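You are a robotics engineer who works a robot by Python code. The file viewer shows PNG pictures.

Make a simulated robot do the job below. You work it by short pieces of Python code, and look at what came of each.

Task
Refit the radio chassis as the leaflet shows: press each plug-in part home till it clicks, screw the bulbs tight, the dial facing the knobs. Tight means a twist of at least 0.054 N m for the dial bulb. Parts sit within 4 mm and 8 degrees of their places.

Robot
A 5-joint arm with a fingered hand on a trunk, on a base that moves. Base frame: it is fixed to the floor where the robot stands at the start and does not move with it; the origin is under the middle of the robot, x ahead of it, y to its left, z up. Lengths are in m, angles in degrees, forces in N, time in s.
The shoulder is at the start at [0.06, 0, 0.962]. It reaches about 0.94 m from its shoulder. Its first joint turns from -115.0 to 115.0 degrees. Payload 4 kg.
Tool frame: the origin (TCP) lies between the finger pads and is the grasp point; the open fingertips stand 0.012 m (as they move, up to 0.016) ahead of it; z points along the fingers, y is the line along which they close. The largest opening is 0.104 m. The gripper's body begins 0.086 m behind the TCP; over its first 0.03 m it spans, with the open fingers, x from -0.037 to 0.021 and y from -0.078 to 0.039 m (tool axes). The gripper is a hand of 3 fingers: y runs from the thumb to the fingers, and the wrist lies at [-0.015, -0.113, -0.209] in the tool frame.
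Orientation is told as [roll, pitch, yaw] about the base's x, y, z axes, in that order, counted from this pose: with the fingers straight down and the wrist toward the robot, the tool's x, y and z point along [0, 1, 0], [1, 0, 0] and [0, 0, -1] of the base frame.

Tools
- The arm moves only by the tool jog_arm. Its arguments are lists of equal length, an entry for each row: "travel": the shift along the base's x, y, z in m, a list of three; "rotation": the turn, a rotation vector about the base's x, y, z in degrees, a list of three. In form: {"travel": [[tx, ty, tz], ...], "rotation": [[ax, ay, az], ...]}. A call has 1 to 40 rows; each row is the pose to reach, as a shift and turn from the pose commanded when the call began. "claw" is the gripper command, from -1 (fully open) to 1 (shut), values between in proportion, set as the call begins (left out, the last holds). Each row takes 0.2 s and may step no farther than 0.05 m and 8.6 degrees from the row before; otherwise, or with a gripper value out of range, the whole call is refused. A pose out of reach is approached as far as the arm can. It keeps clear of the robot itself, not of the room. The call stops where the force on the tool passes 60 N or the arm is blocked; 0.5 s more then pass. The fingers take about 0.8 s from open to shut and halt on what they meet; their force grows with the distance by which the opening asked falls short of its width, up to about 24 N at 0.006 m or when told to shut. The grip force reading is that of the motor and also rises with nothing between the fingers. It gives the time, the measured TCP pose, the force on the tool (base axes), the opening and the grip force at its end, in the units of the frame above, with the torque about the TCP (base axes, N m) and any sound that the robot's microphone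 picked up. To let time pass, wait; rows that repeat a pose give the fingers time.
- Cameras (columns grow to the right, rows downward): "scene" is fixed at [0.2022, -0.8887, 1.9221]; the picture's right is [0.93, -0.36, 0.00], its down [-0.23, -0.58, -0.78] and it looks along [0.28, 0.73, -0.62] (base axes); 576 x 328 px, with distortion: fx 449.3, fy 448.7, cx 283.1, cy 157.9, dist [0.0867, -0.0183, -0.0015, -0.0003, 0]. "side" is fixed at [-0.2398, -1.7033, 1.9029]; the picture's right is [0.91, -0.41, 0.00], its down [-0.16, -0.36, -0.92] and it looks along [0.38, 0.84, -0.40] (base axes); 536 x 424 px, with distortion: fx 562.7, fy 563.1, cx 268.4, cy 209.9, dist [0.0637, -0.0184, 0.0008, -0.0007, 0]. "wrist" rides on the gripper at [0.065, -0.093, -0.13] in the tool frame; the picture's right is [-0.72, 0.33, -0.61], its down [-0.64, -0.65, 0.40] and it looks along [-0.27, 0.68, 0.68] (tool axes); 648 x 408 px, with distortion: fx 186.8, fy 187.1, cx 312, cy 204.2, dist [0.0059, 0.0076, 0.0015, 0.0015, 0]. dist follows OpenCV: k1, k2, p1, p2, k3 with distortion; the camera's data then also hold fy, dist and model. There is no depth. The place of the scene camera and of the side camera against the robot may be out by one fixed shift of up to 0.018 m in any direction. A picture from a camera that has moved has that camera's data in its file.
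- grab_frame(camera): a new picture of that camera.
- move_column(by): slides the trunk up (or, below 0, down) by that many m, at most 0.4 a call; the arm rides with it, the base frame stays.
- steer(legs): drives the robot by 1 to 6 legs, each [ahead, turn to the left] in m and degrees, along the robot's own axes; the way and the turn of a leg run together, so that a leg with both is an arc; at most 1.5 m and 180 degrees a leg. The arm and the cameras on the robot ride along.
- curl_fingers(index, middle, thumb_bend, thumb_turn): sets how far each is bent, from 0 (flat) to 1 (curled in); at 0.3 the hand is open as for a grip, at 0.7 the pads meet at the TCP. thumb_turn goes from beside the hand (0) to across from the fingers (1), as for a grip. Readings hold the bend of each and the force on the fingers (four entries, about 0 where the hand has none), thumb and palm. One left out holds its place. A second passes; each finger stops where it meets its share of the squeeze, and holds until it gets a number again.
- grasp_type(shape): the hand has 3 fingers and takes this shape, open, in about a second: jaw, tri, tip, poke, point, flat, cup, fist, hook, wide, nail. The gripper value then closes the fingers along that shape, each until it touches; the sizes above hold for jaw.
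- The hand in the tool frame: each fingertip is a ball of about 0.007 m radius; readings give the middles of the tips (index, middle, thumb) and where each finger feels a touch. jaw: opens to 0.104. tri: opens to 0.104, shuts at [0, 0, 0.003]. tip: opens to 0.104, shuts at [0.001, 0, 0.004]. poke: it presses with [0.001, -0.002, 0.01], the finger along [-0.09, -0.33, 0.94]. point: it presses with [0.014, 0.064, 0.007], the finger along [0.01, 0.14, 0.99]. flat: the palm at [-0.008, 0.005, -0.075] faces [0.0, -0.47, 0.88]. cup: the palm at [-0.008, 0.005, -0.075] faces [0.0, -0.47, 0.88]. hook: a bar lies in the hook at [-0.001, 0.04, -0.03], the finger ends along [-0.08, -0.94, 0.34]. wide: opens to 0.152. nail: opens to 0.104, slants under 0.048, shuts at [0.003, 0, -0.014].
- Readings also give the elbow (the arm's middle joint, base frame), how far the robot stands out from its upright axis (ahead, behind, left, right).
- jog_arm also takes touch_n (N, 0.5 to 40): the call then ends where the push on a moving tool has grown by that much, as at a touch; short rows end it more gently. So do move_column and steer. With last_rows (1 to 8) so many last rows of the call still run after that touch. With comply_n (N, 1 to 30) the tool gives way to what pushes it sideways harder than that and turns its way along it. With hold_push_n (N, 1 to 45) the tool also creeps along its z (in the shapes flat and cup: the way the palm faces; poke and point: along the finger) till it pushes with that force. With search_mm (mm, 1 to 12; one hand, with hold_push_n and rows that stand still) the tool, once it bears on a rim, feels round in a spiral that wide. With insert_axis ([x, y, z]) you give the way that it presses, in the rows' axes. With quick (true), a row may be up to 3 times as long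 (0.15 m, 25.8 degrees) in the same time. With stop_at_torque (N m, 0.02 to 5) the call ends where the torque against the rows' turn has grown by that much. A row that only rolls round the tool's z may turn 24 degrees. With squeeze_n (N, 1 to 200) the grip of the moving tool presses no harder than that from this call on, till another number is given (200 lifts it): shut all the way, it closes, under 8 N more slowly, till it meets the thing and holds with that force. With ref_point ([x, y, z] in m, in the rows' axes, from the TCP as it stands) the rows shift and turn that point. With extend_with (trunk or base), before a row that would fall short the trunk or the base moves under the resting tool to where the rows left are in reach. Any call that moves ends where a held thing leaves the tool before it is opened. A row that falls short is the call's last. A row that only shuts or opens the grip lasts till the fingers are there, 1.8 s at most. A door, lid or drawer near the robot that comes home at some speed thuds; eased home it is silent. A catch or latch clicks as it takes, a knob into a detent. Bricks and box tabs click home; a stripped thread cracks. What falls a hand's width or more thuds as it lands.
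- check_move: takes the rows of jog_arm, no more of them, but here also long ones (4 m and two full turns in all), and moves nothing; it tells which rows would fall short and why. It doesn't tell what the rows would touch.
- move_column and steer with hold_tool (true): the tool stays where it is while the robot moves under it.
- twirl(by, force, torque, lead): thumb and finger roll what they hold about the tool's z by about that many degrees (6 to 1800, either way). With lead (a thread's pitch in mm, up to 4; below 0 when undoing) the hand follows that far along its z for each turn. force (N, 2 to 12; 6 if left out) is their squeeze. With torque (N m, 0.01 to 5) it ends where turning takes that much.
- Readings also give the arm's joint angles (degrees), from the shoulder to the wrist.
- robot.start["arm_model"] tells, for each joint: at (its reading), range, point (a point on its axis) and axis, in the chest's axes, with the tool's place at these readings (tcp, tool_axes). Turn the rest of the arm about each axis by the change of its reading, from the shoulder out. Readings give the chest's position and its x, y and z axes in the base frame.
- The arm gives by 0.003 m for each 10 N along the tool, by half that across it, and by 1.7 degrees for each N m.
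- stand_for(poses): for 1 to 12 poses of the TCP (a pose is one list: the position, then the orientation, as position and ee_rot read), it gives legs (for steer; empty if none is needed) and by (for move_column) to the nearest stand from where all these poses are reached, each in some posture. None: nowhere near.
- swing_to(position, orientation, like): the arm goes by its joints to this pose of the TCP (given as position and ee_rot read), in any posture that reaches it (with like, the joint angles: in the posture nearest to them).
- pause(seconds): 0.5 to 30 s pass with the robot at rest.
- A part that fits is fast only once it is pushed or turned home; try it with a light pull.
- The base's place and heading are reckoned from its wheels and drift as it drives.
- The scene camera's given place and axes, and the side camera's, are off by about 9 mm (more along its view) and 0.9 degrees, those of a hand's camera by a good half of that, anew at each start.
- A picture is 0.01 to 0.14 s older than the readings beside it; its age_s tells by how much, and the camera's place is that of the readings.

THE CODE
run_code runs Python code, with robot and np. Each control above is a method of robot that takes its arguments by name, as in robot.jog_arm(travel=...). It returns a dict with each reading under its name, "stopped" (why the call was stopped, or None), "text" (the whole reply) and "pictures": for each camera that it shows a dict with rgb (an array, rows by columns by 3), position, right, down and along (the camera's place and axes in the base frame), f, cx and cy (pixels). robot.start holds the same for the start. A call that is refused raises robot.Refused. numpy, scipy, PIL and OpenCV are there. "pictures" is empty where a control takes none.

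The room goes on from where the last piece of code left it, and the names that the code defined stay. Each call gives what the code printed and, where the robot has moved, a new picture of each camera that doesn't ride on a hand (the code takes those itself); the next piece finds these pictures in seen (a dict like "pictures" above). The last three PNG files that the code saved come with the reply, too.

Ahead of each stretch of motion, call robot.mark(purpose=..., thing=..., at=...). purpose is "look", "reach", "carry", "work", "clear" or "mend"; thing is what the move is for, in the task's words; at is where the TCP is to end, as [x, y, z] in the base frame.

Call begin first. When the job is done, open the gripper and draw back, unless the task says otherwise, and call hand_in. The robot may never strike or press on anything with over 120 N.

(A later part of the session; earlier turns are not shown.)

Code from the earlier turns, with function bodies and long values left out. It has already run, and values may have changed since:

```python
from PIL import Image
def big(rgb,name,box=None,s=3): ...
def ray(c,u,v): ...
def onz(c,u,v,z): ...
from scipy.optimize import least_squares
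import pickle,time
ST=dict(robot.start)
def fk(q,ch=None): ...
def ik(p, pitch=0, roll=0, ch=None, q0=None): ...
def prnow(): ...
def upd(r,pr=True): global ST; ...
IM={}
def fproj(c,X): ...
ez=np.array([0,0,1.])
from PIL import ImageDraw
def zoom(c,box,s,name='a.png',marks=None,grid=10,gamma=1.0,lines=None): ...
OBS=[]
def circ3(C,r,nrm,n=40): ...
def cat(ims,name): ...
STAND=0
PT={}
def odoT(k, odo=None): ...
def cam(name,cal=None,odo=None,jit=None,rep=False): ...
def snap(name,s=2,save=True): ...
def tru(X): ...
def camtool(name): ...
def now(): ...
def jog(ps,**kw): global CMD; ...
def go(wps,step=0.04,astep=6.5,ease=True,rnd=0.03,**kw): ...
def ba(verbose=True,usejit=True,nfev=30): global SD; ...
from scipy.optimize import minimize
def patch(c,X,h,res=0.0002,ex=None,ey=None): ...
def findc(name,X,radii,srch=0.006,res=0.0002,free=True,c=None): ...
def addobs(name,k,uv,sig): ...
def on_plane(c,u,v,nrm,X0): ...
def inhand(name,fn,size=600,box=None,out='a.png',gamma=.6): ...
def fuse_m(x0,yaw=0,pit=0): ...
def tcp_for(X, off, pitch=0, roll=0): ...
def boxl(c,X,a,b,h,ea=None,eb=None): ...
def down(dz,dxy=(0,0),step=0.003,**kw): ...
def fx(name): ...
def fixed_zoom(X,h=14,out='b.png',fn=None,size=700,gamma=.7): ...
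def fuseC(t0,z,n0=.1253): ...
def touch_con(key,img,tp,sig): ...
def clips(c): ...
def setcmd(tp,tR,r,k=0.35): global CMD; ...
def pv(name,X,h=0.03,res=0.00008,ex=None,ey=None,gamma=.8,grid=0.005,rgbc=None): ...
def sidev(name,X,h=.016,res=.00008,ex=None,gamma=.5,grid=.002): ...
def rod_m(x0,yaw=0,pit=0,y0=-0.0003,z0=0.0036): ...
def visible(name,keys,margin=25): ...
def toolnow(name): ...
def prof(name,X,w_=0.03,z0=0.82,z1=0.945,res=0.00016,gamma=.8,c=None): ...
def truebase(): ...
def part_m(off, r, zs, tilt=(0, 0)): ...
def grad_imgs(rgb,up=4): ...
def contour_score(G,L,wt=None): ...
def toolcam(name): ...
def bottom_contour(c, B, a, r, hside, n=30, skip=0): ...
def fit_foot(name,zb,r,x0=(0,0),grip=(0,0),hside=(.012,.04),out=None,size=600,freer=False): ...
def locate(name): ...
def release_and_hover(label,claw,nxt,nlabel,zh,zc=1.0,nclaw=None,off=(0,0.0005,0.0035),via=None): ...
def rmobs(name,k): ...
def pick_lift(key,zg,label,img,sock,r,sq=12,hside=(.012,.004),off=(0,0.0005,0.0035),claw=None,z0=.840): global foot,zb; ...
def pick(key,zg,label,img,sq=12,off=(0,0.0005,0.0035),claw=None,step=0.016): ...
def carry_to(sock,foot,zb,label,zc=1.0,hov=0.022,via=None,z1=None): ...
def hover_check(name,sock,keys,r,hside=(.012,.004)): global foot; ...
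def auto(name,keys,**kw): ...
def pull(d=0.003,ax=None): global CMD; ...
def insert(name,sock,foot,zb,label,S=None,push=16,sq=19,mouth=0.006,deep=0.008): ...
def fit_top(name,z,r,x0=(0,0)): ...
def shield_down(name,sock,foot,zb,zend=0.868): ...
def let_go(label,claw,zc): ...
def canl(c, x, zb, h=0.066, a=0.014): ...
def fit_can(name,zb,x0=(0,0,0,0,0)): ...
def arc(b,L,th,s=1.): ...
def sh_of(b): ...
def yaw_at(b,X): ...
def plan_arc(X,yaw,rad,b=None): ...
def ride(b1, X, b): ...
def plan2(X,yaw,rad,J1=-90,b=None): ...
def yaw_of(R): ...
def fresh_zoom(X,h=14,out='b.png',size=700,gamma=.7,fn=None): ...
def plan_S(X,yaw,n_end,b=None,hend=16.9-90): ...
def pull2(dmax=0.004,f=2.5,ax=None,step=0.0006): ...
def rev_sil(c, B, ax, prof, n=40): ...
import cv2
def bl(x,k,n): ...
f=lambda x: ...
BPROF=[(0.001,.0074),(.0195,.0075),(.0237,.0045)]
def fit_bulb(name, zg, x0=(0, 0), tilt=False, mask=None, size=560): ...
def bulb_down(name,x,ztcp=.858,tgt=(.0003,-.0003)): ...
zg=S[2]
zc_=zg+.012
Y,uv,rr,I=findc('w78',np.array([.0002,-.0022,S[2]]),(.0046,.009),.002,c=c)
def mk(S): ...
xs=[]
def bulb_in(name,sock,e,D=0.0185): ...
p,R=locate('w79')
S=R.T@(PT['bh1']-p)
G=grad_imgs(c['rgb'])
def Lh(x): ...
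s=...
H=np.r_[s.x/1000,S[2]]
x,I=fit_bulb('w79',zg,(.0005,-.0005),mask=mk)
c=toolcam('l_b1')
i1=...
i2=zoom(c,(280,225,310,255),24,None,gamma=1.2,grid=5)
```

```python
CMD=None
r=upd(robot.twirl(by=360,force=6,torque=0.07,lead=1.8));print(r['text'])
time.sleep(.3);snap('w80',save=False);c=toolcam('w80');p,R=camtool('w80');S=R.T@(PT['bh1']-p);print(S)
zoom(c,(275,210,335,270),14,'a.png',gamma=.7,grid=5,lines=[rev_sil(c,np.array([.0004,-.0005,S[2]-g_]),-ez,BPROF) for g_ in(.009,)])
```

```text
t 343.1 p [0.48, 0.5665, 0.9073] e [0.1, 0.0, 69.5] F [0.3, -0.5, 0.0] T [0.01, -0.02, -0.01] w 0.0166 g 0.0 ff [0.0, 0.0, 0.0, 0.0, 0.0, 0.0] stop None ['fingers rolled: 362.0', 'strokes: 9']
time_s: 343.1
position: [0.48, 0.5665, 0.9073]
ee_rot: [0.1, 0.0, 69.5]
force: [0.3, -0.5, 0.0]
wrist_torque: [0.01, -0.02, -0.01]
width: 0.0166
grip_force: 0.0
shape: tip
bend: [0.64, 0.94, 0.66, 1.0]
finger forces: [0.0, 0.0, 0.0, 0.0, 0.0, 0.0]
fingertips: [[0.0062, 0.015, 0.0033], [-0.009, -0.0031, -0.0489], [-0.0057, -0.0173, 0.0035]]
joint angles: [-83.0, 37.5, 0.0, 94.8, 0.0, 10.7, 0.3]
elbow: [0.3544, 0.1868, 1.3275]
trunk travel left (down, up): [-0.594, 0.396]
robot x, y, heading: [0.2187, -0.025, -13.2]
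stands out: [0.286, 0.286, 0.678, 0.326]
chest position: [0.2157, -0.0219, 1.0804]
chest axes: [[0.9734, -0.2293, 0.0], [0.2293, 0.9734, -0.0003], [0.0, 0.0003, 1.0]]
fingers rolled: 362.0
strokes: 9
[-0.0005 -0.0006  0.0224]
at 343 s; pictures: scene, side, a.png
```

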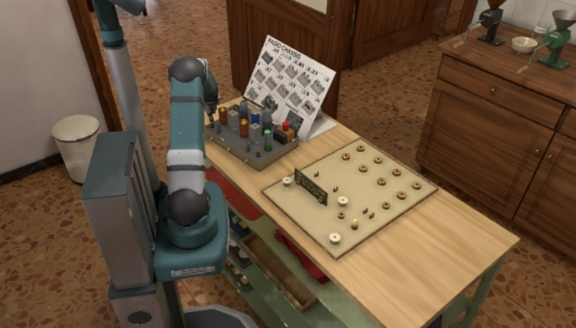

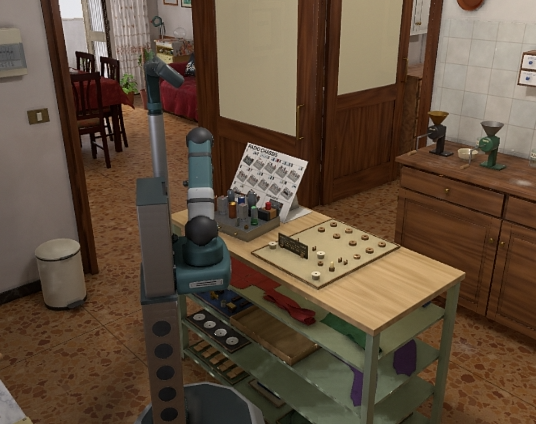

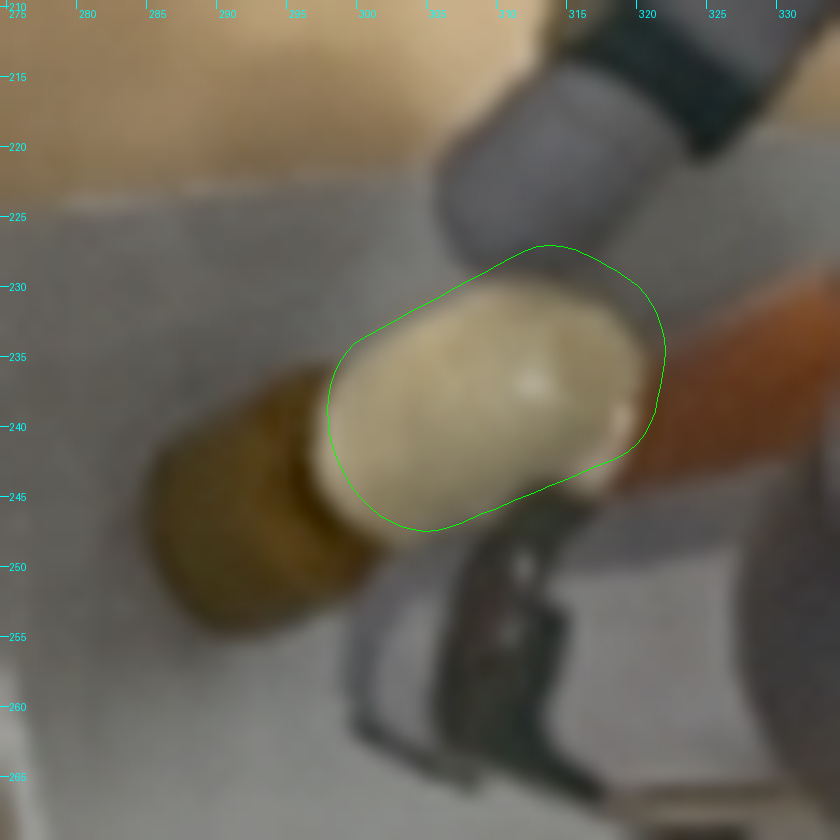

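```python
def bulb_gap(name,sock,mask=None):
    c=toolcam(name);G=grad_imgs(c['rgb']);p,R=camtool(name);S=R.T@(PT[sock]-p)
    Lh=lambda x:bottom_contour(c,np.array([x[0]/1000,x[1]/1000,S[2]+.0135]),-ez,.009,(.008,.006))
    s=minimize(lambda x:-contour_score(G,Lh(x)),S[:2]*1000,method='Nelder-Mead',options=dict(initial_simplex=S[:2]*1000+np.array([[0,0],[.5,0],[0,.5]])));H=np.r_[s.x/1000,S[2]]
    def Lb(y):
        Sl=rev_sil(c,H+[y[1]*.82e-3,y[1]*.57e-3,-y[0]/1000],-ez,BPROF);return [Sl] if mask is None else mask(Sl)
    best=max((contour_score(G,Lb((g,l))),g,l) for g in np.arange(-3,12,.25) for l in np.arange(-1.5,1.6,.25))
    print(name,'holder',np.round(H*1000,1),'gap mm',best[1],'side',best[2])
    return zoom(c,(278,212,333,267),11,None,gamma=.7,grid=5,lines=Lh(s.x)+Lb(best[1:]))
cat([bulb_gap('w79','bh1',mk),bulb_gap('w80','bh1')],'a.png')
```

```text
w79 holder [ 0.4 -0.4 25.4] gap mm 9.25 side 0.0
w80 holder [-0.4 -1.  22.4] gap mm 6.0 side 0.0
at 343 s; pictures: a.png
```

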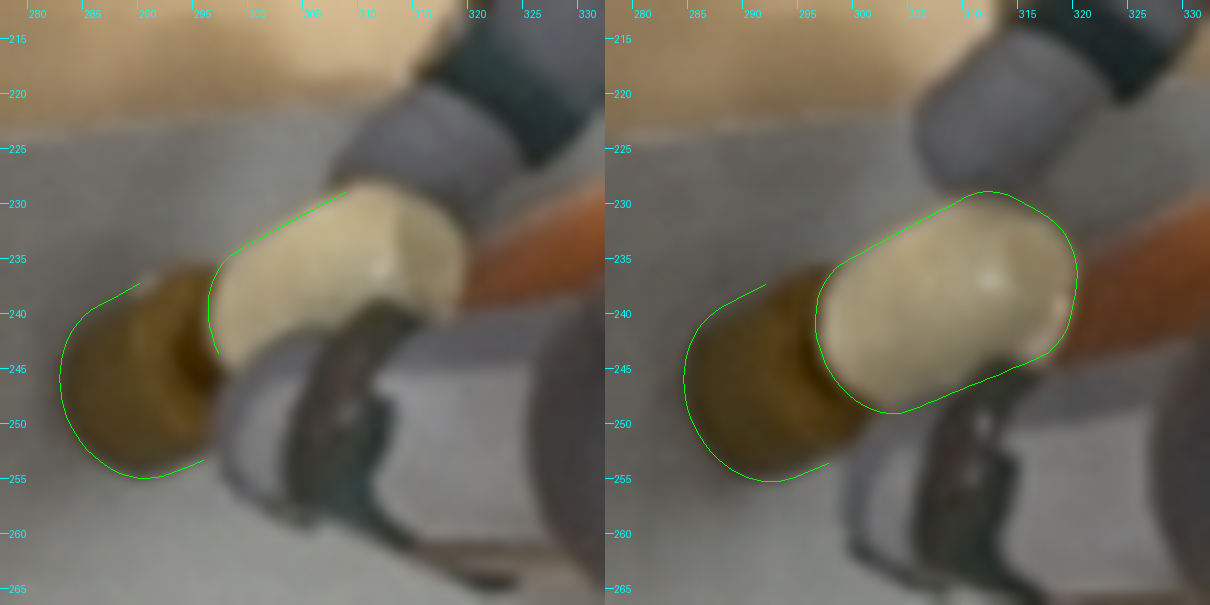

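```python
r=upd(robot.twirl(by=1100,force=7,torque=0.07,lead=2.6));print(r['text'][-400:])
time.sleep(.3);snap('w81',save=False);bulb_gap('w81','bh1').save('a.png')
```

```text
t 384.0 p [0.4696, 0.5714, 0.9063] e [-1.7, 0.2, 73.1] F [-1.1, 0.3, -0.1] T [-0.04, 0.0, 0.0] w 0.0337 g 0.1 ff [0.0, 0.1, 0.0, 0.1, 0.1, 0.1] stop it turns too hard, or the strokes slip, at about 0.03 N m ['fingers rolled: 196.0', 'strokes: 5', 'stopped: it turns too hard, or the strokes slip, at about 0.03 N m']
8, -2.8]
elbow: [0.3526, 0.1848, 1.326]
trunk travel left (down, up): [-0.594, 0.396]
robot x, y, heading: [0.2187, -0.025, -13.2]
stands out: [0.286, 0.286, 0.685, 0.326]
chest position: [0.2156, -0.0218, 1.0804]
chest axes: [[0.9734, -0.2293, 0.0001], [0.2293, 0.9734, -0.0003], [0.0, 0.0003, 1.0]]
fingers rolled: 196.0
strokes: 5
stopped: it turns too hard, or the strokes slip, at about 0.03 N m
w81 holder [-12.2  -2.5  22.6] gap mm 6.75 side 0.25
at 384 s; pictures: scene, side, a.png
```

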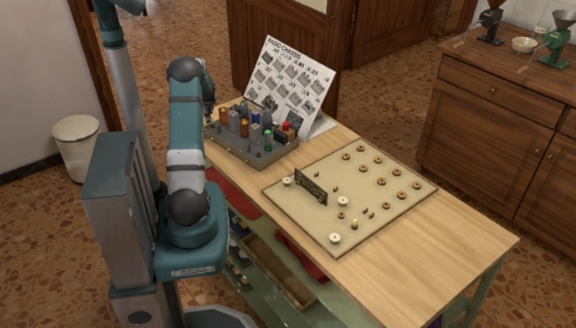

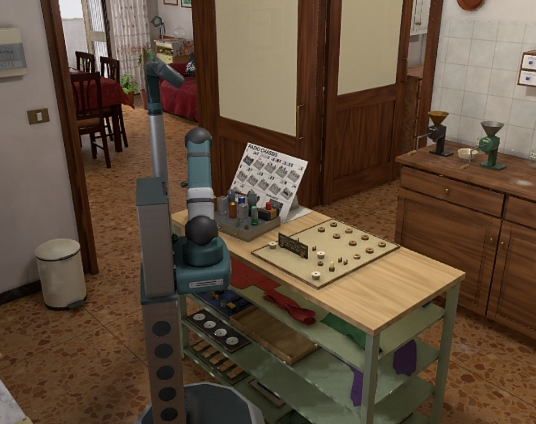

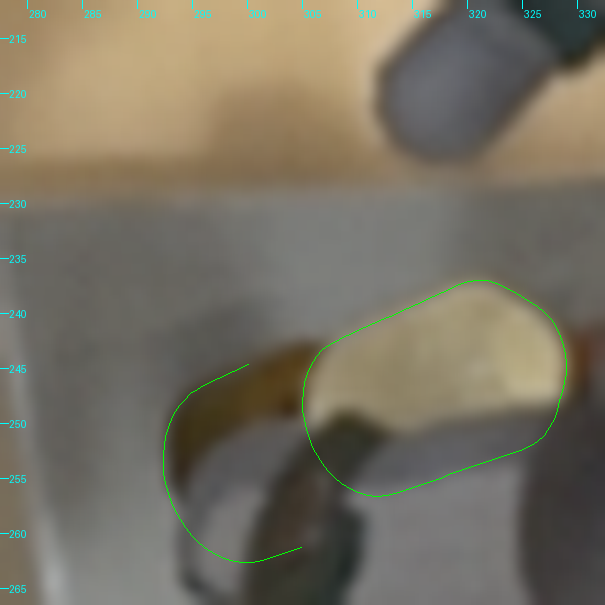

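```python
print(r['text'])
big(IM['w81']['rgb'],'a.png',None,2)
auto('w81',['if1s'],srch=.004,out='b.png');auto('w80',['if1s'],srch=.004,out='b.png')
ims=[]
for n in('w79','w80','w81'):
    c=cam(n);L=[rev_sil(c,PT['bh1']+[0,0,g],ez,BPROF) for g in(.006,)]+[rev_sil(c,PT['bh1']-[0,0,.0135],ez,[(0,.009),(.0135,.009)])];m=np.vstack(L).mean(0).astype(int)
    ims.append(zoom(c,(m[0]-28,m[1]-28,m[0]+28,m[1]+28),9,None,gamma=.7,lines=L))
cat(ims,'b.png')
```

```text
time_s: 384.0
position: [0.4696, 0.5714, 0.9063]
ee_rot: [-1.7, 0.2, 73.1]
force: [-1.1, 0.3, -0.1]
wrist_torque: [-0.04, 0.0, 0.0]
width: 0.0337
grip_force: 0.1
shape: tip
bend: [0.57, 0.93, 0.58, 1.0]
finger forces: [0.0, 0.1, 0.0, 0.1, 0.1, 0.1]
fingertips: [[0.0008, 0.0243, 0.0042], [-0.0086, -0.0041, -0.0469], [-0.0002, -0.0237, 0.0035]]
joint angles: [-84.2, 37.7, 0.0, 94.5, 0.0, 10.8, -2.8]
elbow: [0.3526, 0.1848, 1.326]
trunk travel left (down, up): [-0.594, 0.396]
robot x, y, heading: [0.2187, -0.025, -13.2]
stands out: [0.286, 0.286, 0.685, 0.326]
chest position: [0.2156, -0.0218, 1.0804]
chest axes: [[0.9734, -0.2293, 0.0001], [0.2293, 0.9734, -0.0003], [0.0, 0.0003, 1.0]]
fingers rolled: 196.0
strokes: 5
stopped: it turns too hard, or the strokes slip, at about 0.03 N m
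if1s d(mm) [ 0.7 -0. ] r [3.9] [415.3 310.6]
if1s d(mm) [-1.1 -0.5] r [3.7] [409.1 296.1]
at 384 s; pictures: a.png, b.png
```

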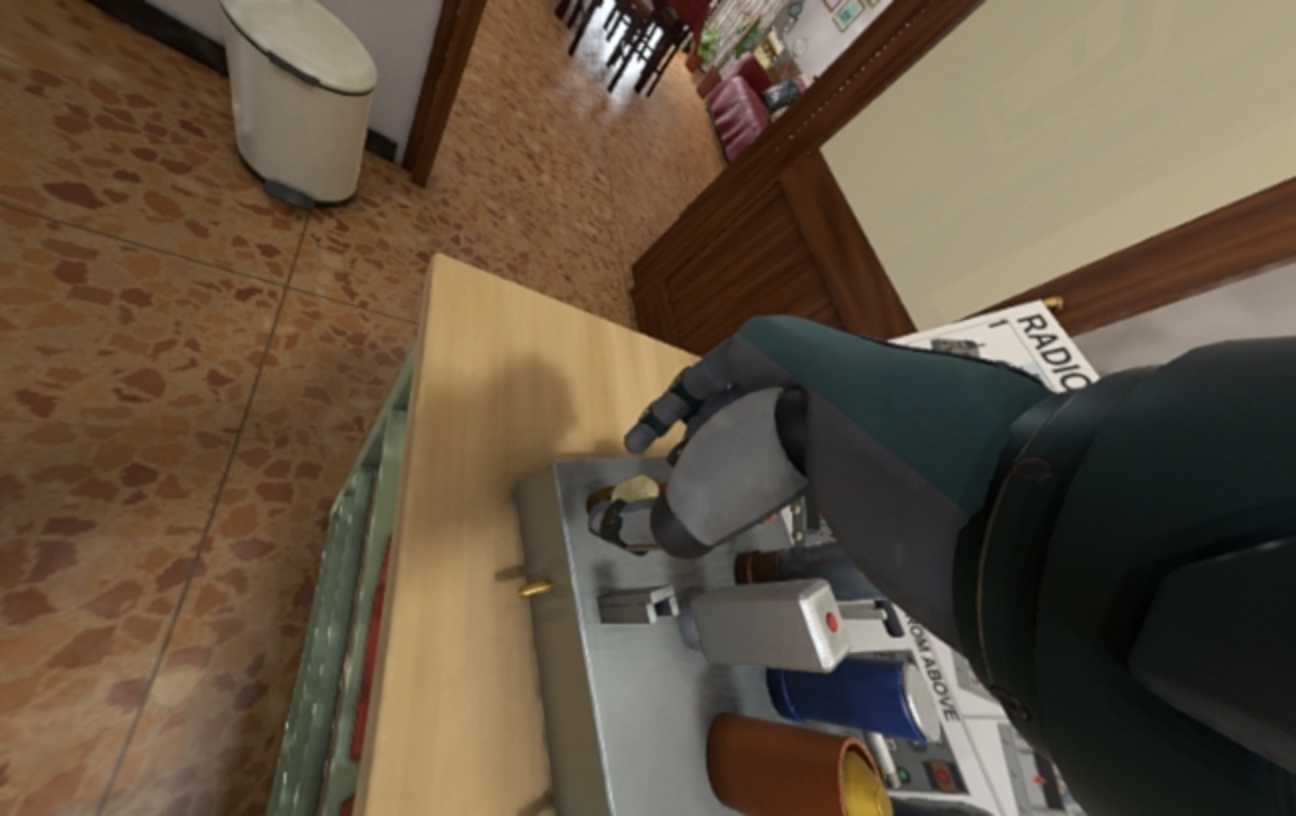

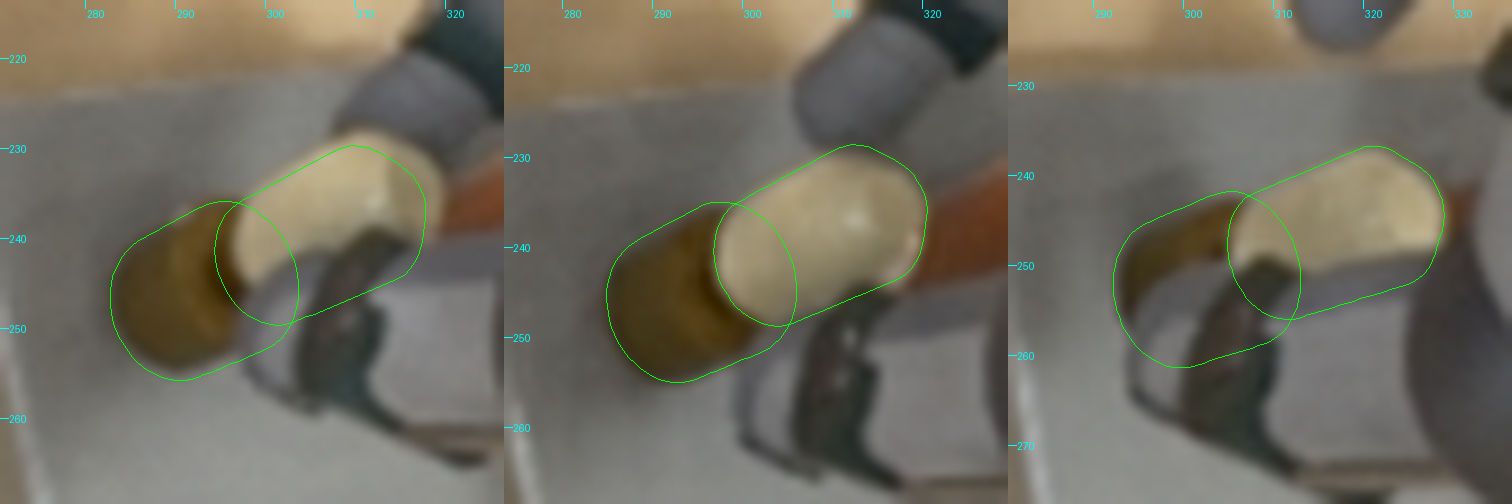

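```python
CMD=None;ba(False)
h=tcp_for(np.r_[PT['bh1'][:2],.9015],(0.0,-.0003,0.0035));print(h,ST['position'])
robot.mark(purpose='mend',thing='dial bulb',at=h.tolist())
go([h],step=.006);time.sleep(.5);snap('w82',save=False)
cat([bulb_gap('w80','bh1'),bulb_gap('w82','bh1')],'a.png')
```

```text
[0.4799 0.5659 0.905 ] [0.4696, 0.5714, 0.9063]
t 385.1 p [0.481, 0.5645, 0.9051] e [-0.3, 0.0, 69.9] F [-0.1, -0.3, 0.3] T [0.01, -0.01, -0.01] w 0.0337 g 0.0 ff [0.1, 0.0, 0.0, 0.1, 0.1, 0.0] stop None ["joints allow a turn about the tool's z of: [0.0, 0.0]"]
w80 holder [-0.4 -1.  22.4] gap mm 6.0 side 0.0
w82 holder [-1.8  1.6 22. ] gap mm 5.5 side -0.25
at 385 s; pictures: scene, side, a.png
```

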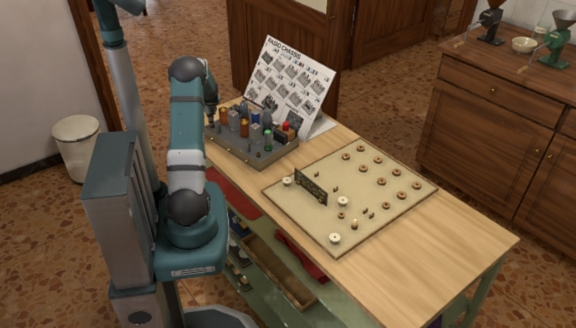

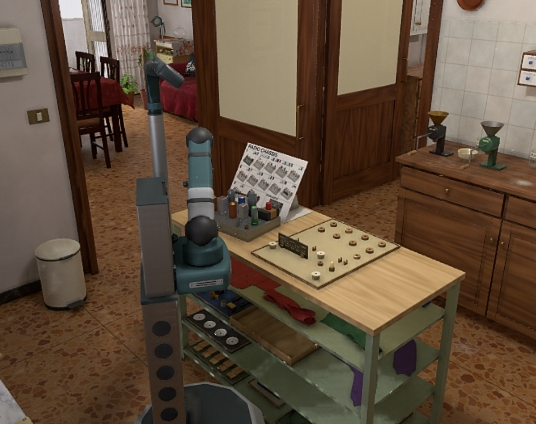

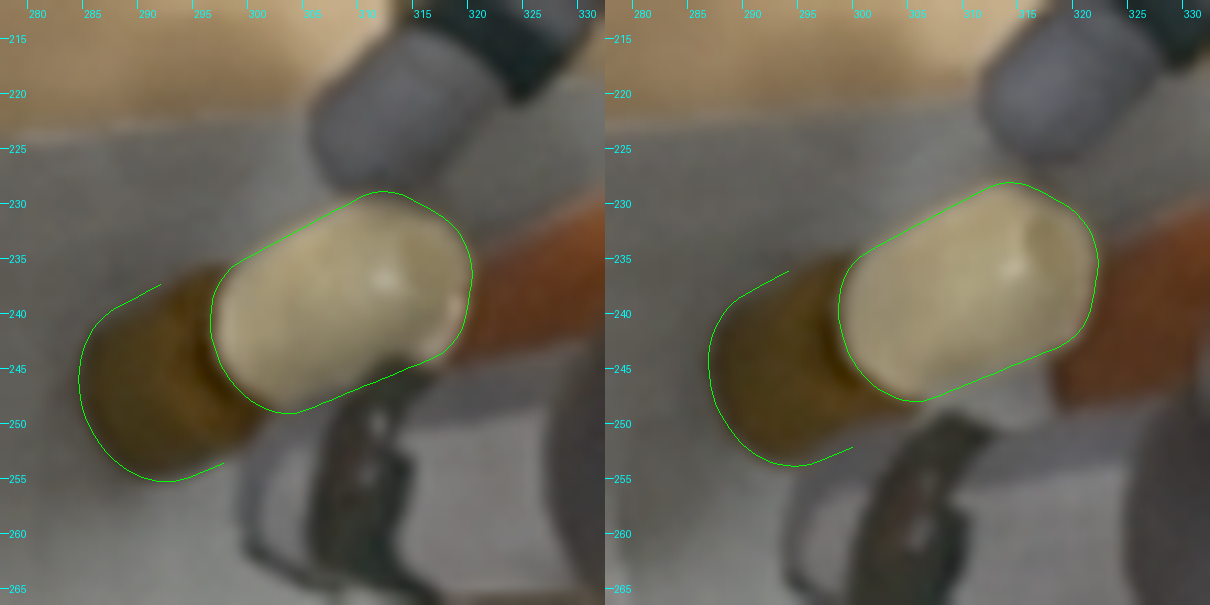

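```python
def nudge(dt,dz=0,n=1,**kw):
    p,R=now();d=R@np.r_[dt[:2],0];d[2]=dz;Ra=fk(ik(p,*prnow())[0])[1];Rb=fk(ik(p+d,*prnow())[0])[1]@Ra.T@R
    return jog([(p+d*(i+1)/n,Rb) for i in range(n)],**kw)
nudge((-.0019,.0018),claw=.6);time.sleep(.5);snap('w83',save=False);bulb_gap('w83','bh1').save('a.png')
```

```text
t 385.8 p [0.4842, 0.5651, 0.9044] e [-0.4, 0.1, 69.9] F [0.6, 0.6, 0.5] T [-0.01, -0.01, 0.0] w 0.0257 g 2.7 ff [0.1, 0.1, 0.0, 0.1, 0.0, 0.0] stop None ["joints allow a turn about the tool's z of: [0.0, 0.0]"]
w83 holder [ 1.   0.5 21.9] gap mm 5.75 side -0.25
at 386 s; pictures: scene, side, a.png
```

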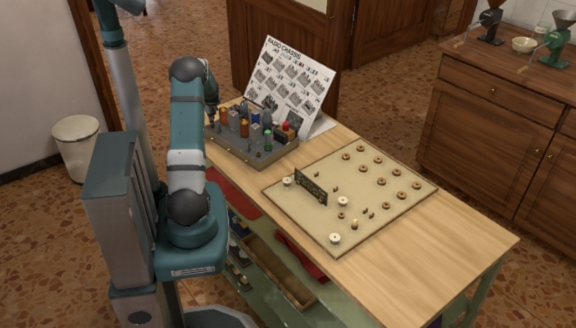

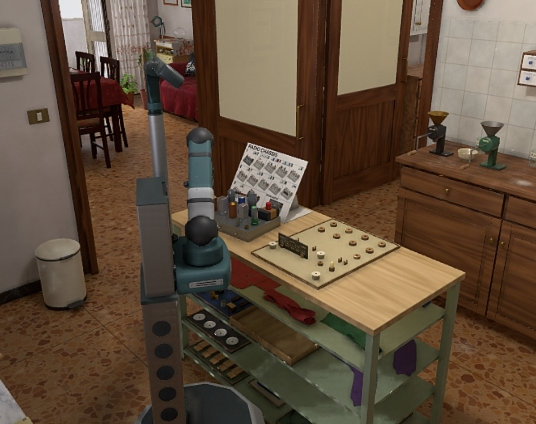

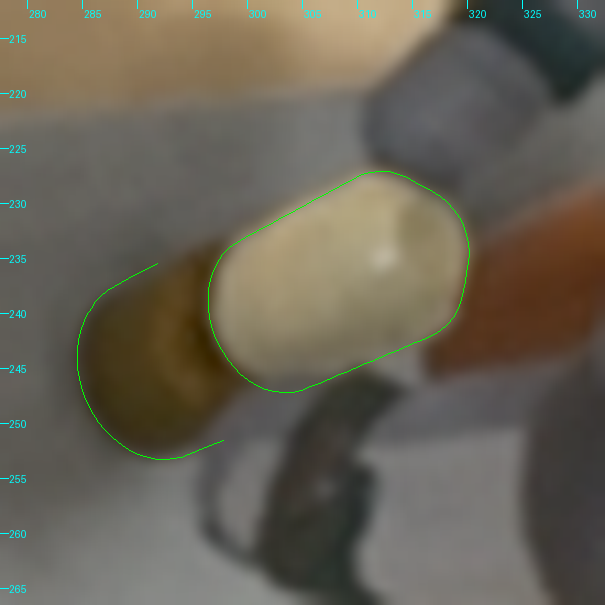

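```python
def trip(obs):
    A=np.zeros((3,3));b=np.zeros(3)
    for n,u,v in obs:
        o,r_=ray(cam(n),u/2-.25,v/2-.25);r_=r_/np.linalg.norm(r_);M=np.eye(3)-np.outer(r_,r_);A+=M;b+=M@o
    return np.linalg.solve(A,b)
lBL=trip([('w64',408,260),('w70',325,150),('w61',560,275),('w57',627,377)]);lTL=trip([('w61',778,143),('w57',868,280),('w78',1009,271),('w64',592,-8)][:3]);lTR=trip([('w70',842,255),('w75',952,290),('w64',871,326)])
lex=(lTR-lTL);Wl=np.linalg.norm(lex);lex/=Wl;ley=lBL-lTL;ley-=lex*(ley@lex);Hl=np.linalg.norm(ley);ley/=Hl;print(lBL,lTL,lTR,Wl,Hl)
def leafv(n,box,res):
    c=cam(n);xs=np.arange(box[0],box[2],res);ys=np.arange(box[1],box[3],res);X,Y=np.meshgrid(xs,ys);P_=lTL+X.reshape(-1,1)*lex+Y.reshape(-1,1)*ley
    uv=fproj(c,P_).astype(np.float32).reshape(X.shape+(2,));return cv2.remap(c['rgb'],uv[...,0],uv[...,1],cv2.INTER_CUBIC),uv
im,_=leafv('w70',(0,0,Wl,Hl),.0004);Image.fromarray(im).save('a.png')
```

```text
[0.672  0.8018 0.83  ] [0.8163 0.8496 1.0853] [0.9408 0.4486 1.084 ] 0.4198866177310061 0.2971490241578514
at 386 s; pictures: a.png
```

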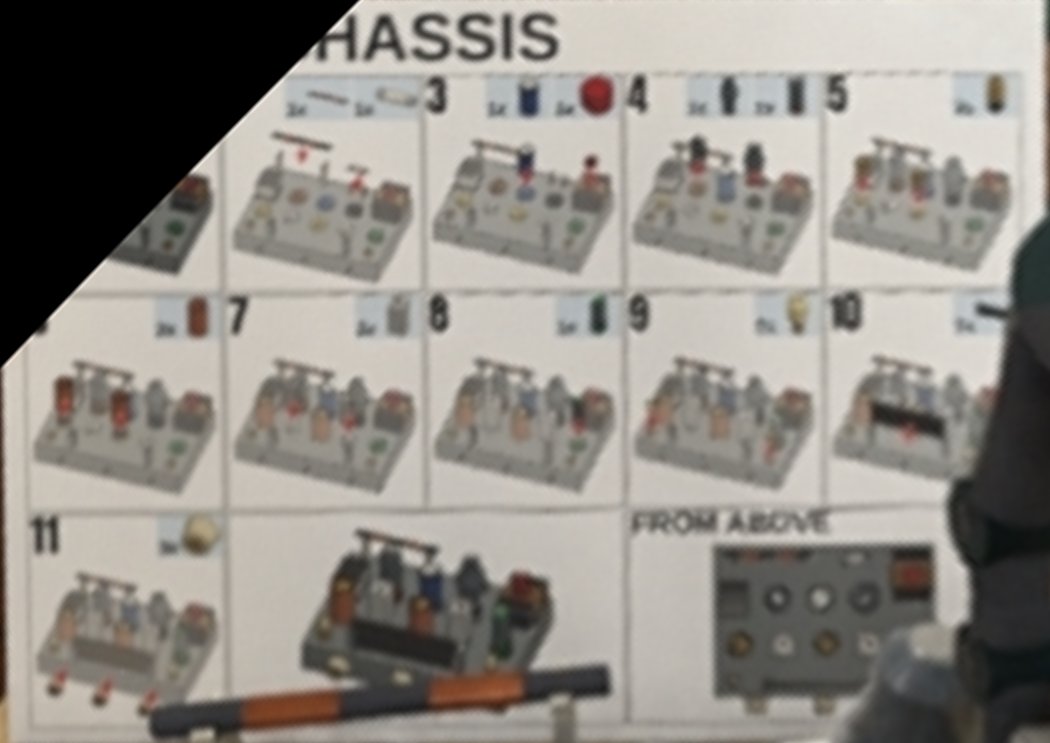

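```python
box=(.112,.208,.228,.288);cand=[]
for n,c0 in IM.items():
    if 'stand' not in c0: continue
    c=cam(n);X=lTL+.135*lex+.25*ley
    if (X-c['position'])@c['along']<.02: continue
    a=fproj(c,np.array([X,X+.001*lex,X+.001*ley]))
    if 10<a[0,0]<640 and 10<a[0,1]<400:
        J=np.c_[a[1]-a[0],a[2]-a[0]];cand.append((round(float(np.linalg.svd(J)[1].min()),2),round(float(np.linalg.norm(J[:,1])),2),n,a[0].astype(int).tolist()))
cand.sort(reverse=True);print(cand[:30])
ims=[]
for s_,_,n,_ in cand[:30]:
    im,_=leafv(n,box,.0004);I=Image.fromarray(im);ImageDraw.Draw(I).text((2,2),n,fill=(255,0,0));ims.append(I)
o=Image.new('RGB',(290*6,200*5))
for i,I in enumerate(ims):o.paste(I,(290*(i%6),200*(i//6)))
o.save('a.png')
```

```text
[(0.85, 0.89, 'w19', [228, 84]), (0.85, 0.89, 'w15', [228, 83]), (0.84, 0.88, 'w18', [230, 86]), (0.84, 0.88, 'w17', [228, 86]), (0.84, 0.88, 'w16', [228, 86]), (0.83, 0.87, 'w21', [220, 85]), (0.83, 0.86, 'w22', [223, 87]), (0.82, 0.85, 'w23', [224, 89]), (0.81, 0.84, 'w14', [226, 93]), (0.78, 0.81, 'w13', [222, 99]), (0.76, 0.79, 'w20', [223, 104]), (0.7, 0.73, 'w12', [148, 80]), (0.65, 0.65, 'w31', [289, 178]), (0.63, 0.64, 'w24', [209, 135]), (0.63, 0.63, 'w30', [286, 182]), (0.62, 0.63, 'w29', [223, 140]), (0.57, 0.62, 'w43', [232, 79]), (0.56, 0.61, 'w42', [232, 82]), (0.56, 0.61, 'w41', [232, 81]), (0.56, 0.59, 'w72', [247, 82]), (0.54, 0.58, 'w40', [229, 90]), (0.54, 0.56, 'w71', [245, 90]), (0.53, 0.54, 'w67', [292, 128]), (0.52, 0.53, 'w66', [290, 131]), (0.51, 0.52, 'w65', [287, 135]), (0.5, 0.54, 'w37', [317, 153]), (0.5, 0.52, 'w46', [331, 193]), (0.49, 0.52, 'w59', [377, 218]), (0.49, 0.52, 'w58', [377, 219]), (0.48, 0.51, 'w36', [311, 163])]
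at 386 s; pictures: a.png
```

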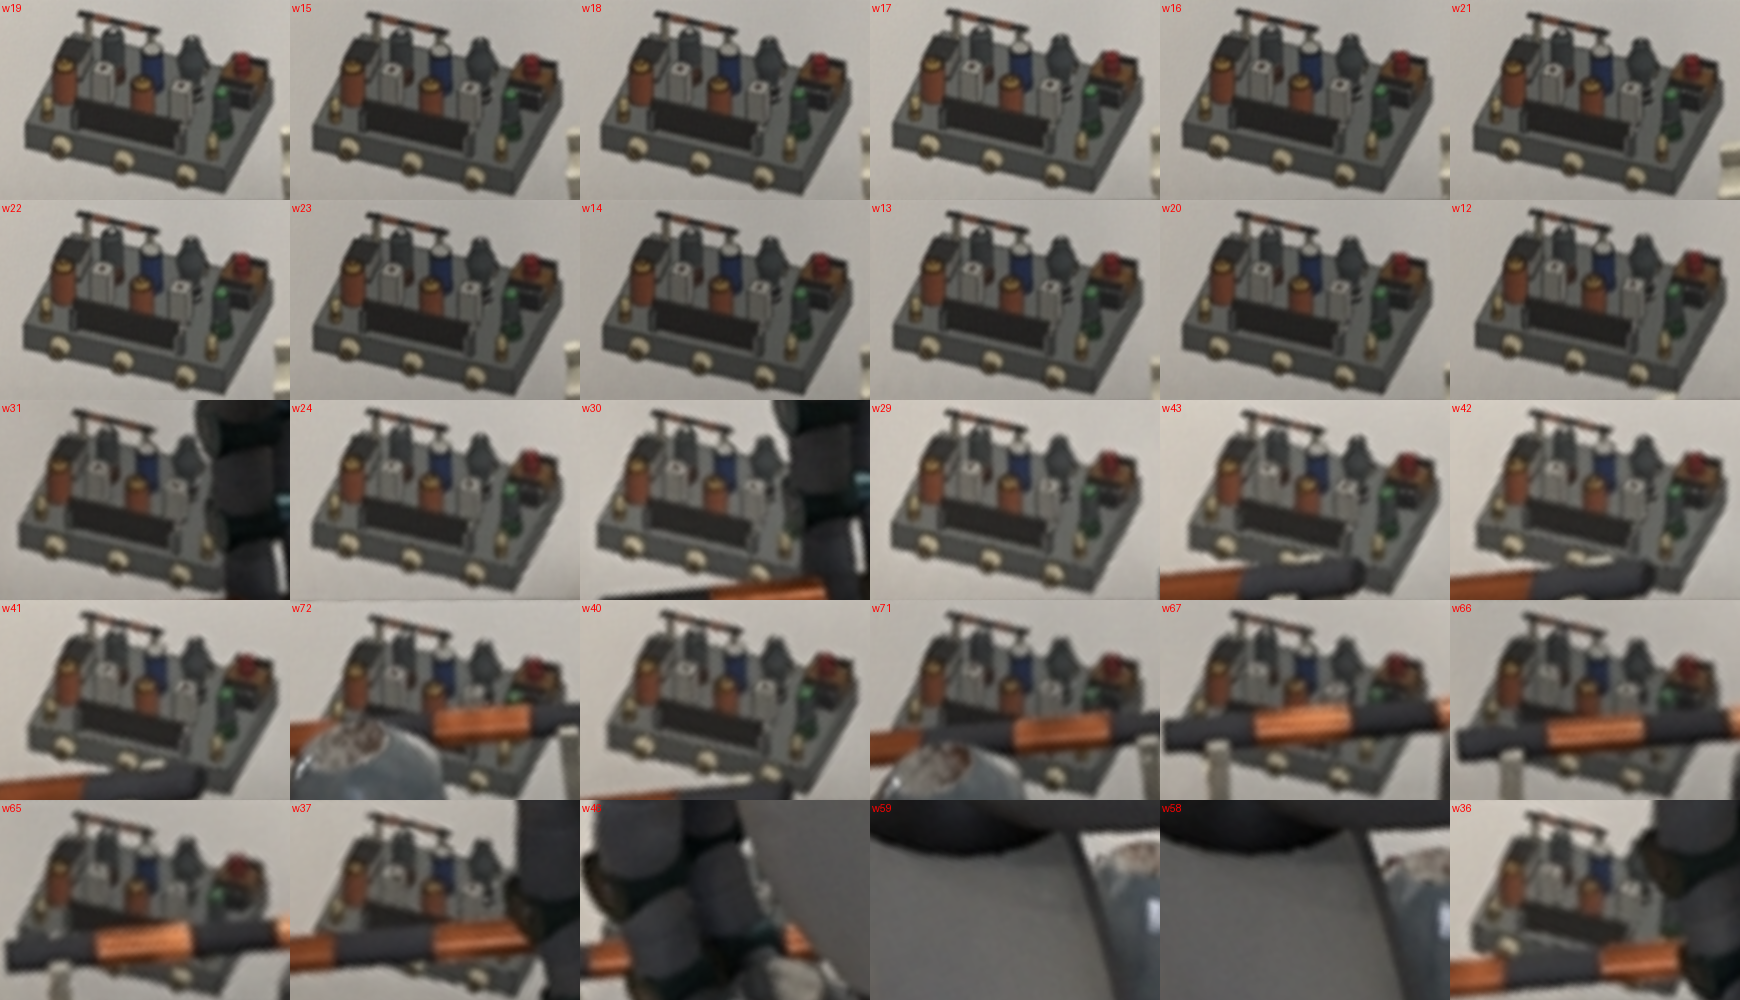

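```python
res=.0001;names=[c_[2] for c_ in cand[:12]]+['w24','w29']
ref=leafv(names[0],box,res)[0].astype(np.float32);g0=cv2.cvtColor(ref,cv2.COLOR_RGB2GRAY);acc=[];
for n in names:
    im=leafv(n,box,res)[0].astype(np.float32);g=cv2.cvtColor(im,cv2.COLOR_RGB2GRAY);Wm=np.eye(2,3,dtype=np.float32)
    _,Wm=cv2.findTransformECC(g0,g,Wm,cv2.MOTION_AFFINE,(3,200,1e-6),None,15)
    im=cv2.warpAffine(im,Wm,(g0.shape[1],g0.shape[0]),flags=cv2.INTER_CUBIC|cv2.WARP_INVERSE_MAP,borderMode=cv2.BORDER_REPLICATE);acc.append(im*ref.mean()/im.mean())
A=np.mean(acc,0)
# Richardson-Lucy
sg=7.5;E=A.copy()+1
for i in range(25):
    B=cv2.GaussianBlur(E,(0,0),sg);E=E*cv2.GaussianBlur((A+1)/np.maximum(B,1),(0,0),sg)
LEAF=np.clip(255*(np.clip(E,0,255)/200)**.75,0,255).astype(np.uint8);big(LEAF,'a.png',None,1.5)
```

```text
at 386 s; pictures: a.png
```

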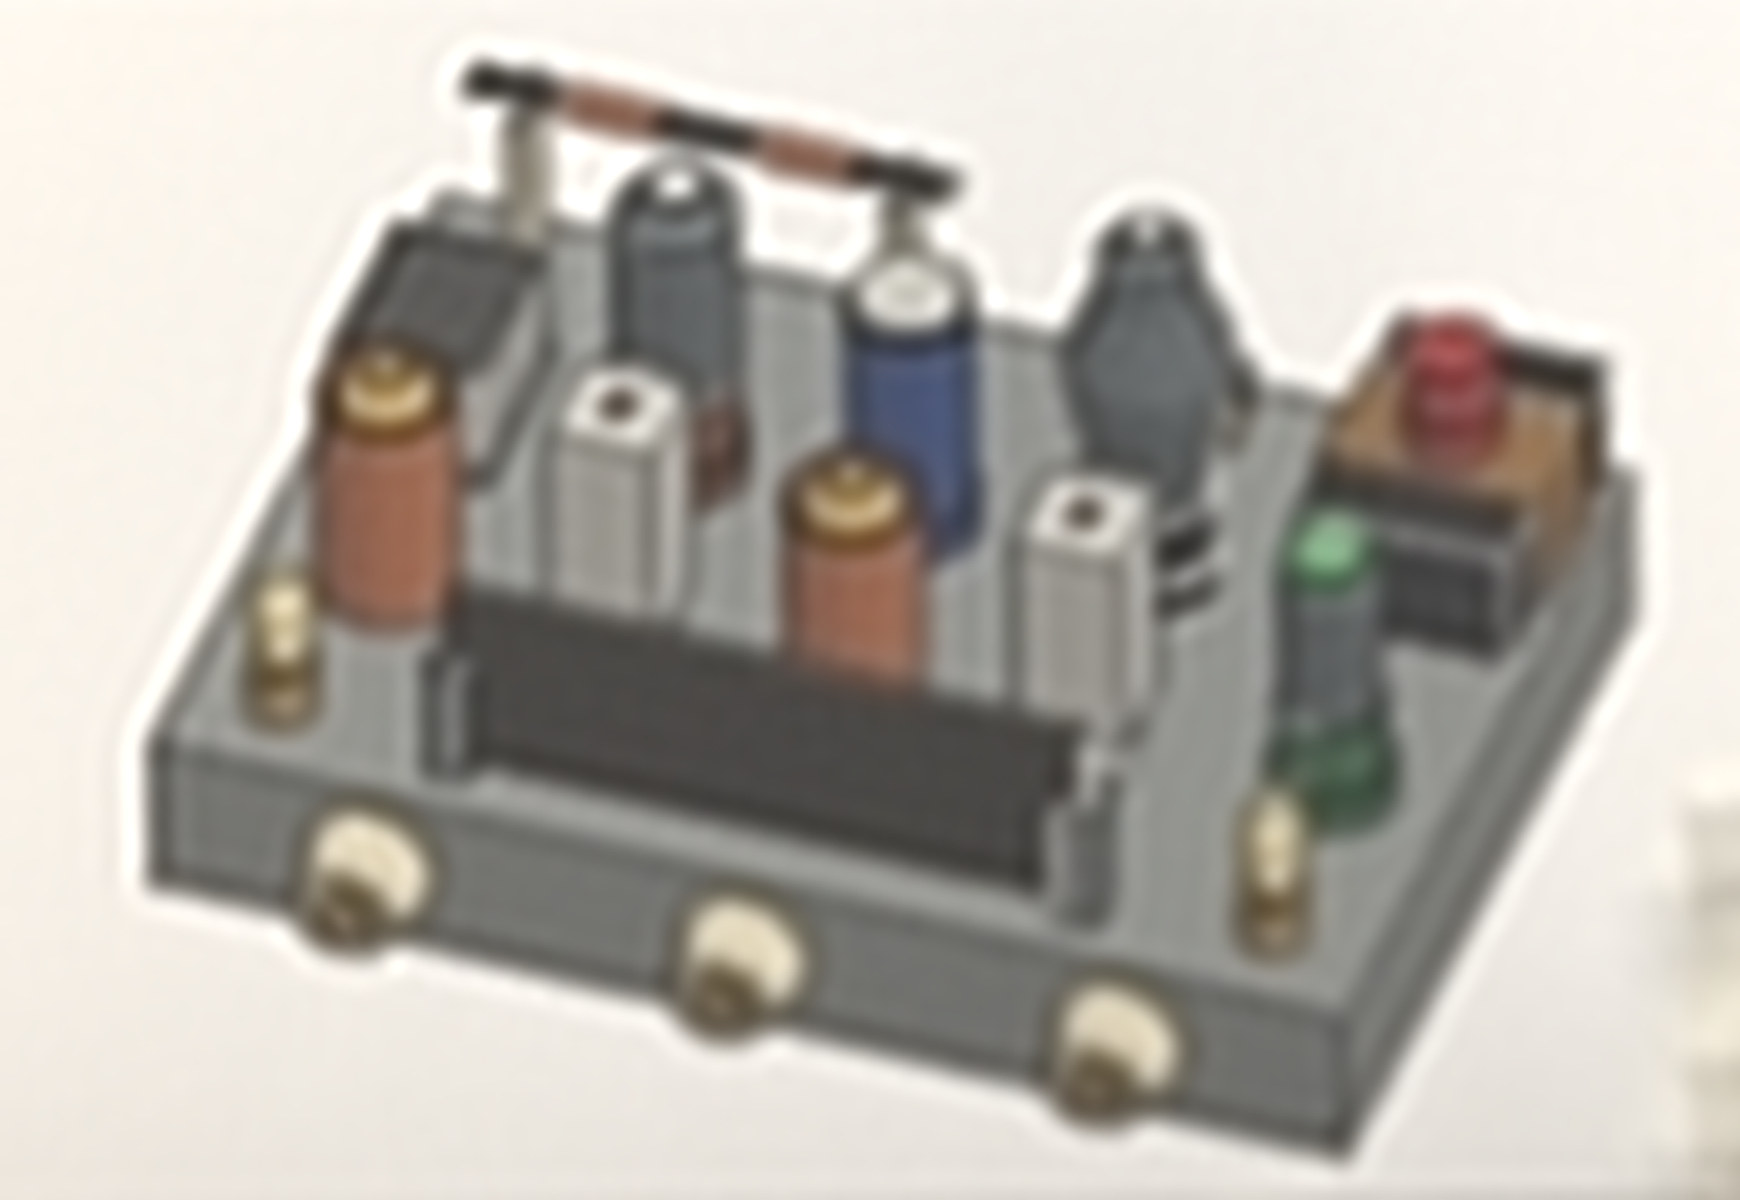

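```python
pts=[(PT['if1s'],(620,403)),(PT['if2s'],(1083,514)),(PT['green']+[0,0,.068],(1331,546)),(np.r_[PT['yel1'][:2],.946],(387,366)),(np.r_[PT['yel2'][:2],.946],(855,473)),
 (PT['chFLtop'],(153,745)),(PT['chFRtop'],(1350,1025)),(PT['chFRbot'],(1350,1160)),(np.r_[PT['chFLtop'][:2],.823],(153,882)),(np.r_[PT['black'][:2],.987],(1147,228)),(np.r_[PT['brown'][:2],.966],(677,183))]
def oproj(x,X):
    az,el,s_,u0,v0=x;d=np.atleast_2d(X)-PT['yel2'];rt=np.array([np.sin(az),-np.cos(az),0]);fw=np.array([np.cos(az),np.sin(az),0]);up=fw*np.sin(el)+ez*np.cos(el)
    return np.c_[u0+s_*d@rt,v0-s_*d@up]
Xs=np.array([p_[0] for p_ in pts]);Us=np.array([p_[1] for p_ in pts],float)
s=least_squares(lambda x:(oproj(x,Xs)-Us).ravel(),[np.radians(45),.7,4000,850,650],x_scale=[.1,.1,100,10,10],loss='soft_l1',f_scale=3);OX=s.x;print(np.degrees(OX[:2]),OX[2:],np.round(s.fun.reshape(-1,2)))
I0=Image.fromarray(LEAF).resize((1740,1200),Image.BICUBIC);ims=[]
for k in('bh1','bh2'):
    for g in(0,.0055):
        I=I0.copy();d=ImageDraw.Draw(I)
        for P_ in(np.vstack([oproj(OX,circ3(PT[k]+[0,0,g+h_],r_,ez)) for h_,r_ in BPROF]),np.vstack([oproj(OX,circ3(PT[k]+[0,0,h_],.009,ez)) for h_ in(0,-.0135)])):
            H=cv2.convexHull(P_.astype(np.float32))[:,0];d.line([tuple(x) for x in np.vstack([H,H[:1]])],fill=(0,255,0))
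        u,v=oproj(OX,PT[k])[0].astype(int);ims.append(I.crop((u-70,v-150,u+70,v+90)).resize((420,720),Image.BICUBIC))
cat(ims,'a.png')
```

```text
[43.8538 41.9686] [3993.0724  853.5176  659.2513] [[-1.  3.]
 [ 2.  3.]
 [ 4. 12.]
 [-2. -7.]
 [-1. -5.]
 [ 2.  2.]
 [-2. -4.]
 [-3. -0.]
 [ 2.  2.]
 [ 4. -0.]
 [-2. -3.]]
at 386 s; pictures: a.png
```

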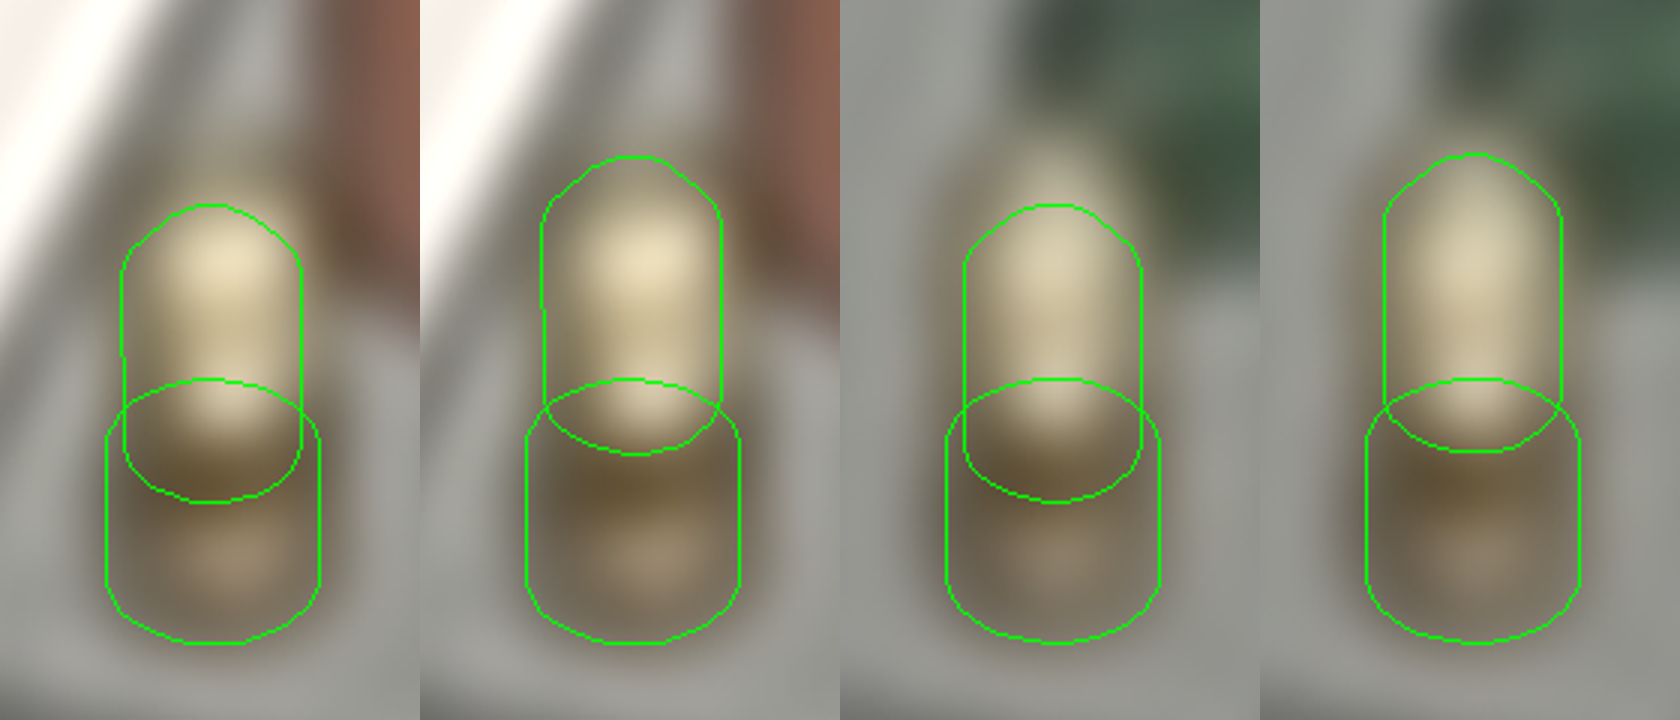

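```python
robot.mark(purpose='work',thing='dial bulb',at=ST['position']);CMD=None
r=upd(robot.twirl(by=120,force=12,lead=1.8));print(r['text'][-200:])
time.sleep(.3);snap('w84',save=False);bulb_gap('w84','bh1').save('a.png')
```

```text
t 393.0 p [0.4839, 0.5652, 0.9045] e [-0.4, 0.0, 69.9] F [-0.8, -0.6, 1.3] T [0.0, 0.02, -0.01] w 0.0167 g 0.0 ff [0.0, 0.0, 0.1, 0.0, 0.0, 0.1] stop it turns too hard, or the strokes slip, at about 0.07 N m ['mean force: [0.08, -0.37, 0.13]', 'fingers rolled: 65.0', 'strokes: 2', 'stopped: it turns too hard, or the strokes slip, at about 0.07 N m']
-0.0218, 1.0804]
chest axes: [[0.9734, -0.229, 0.0], [0.229, 0.9734, -0.0003], [0.0001, 0.0003, 1.0]]
fingers rolled: 65.0
strokes: 2
stopped: it turns too hard, or the strokes slip, at about 0.07 N m
w84 holder [ 0.5  0.5 21.9] gap mm 5.75 side -0.25
at 393 s; pictures: scene, side, a.png
```

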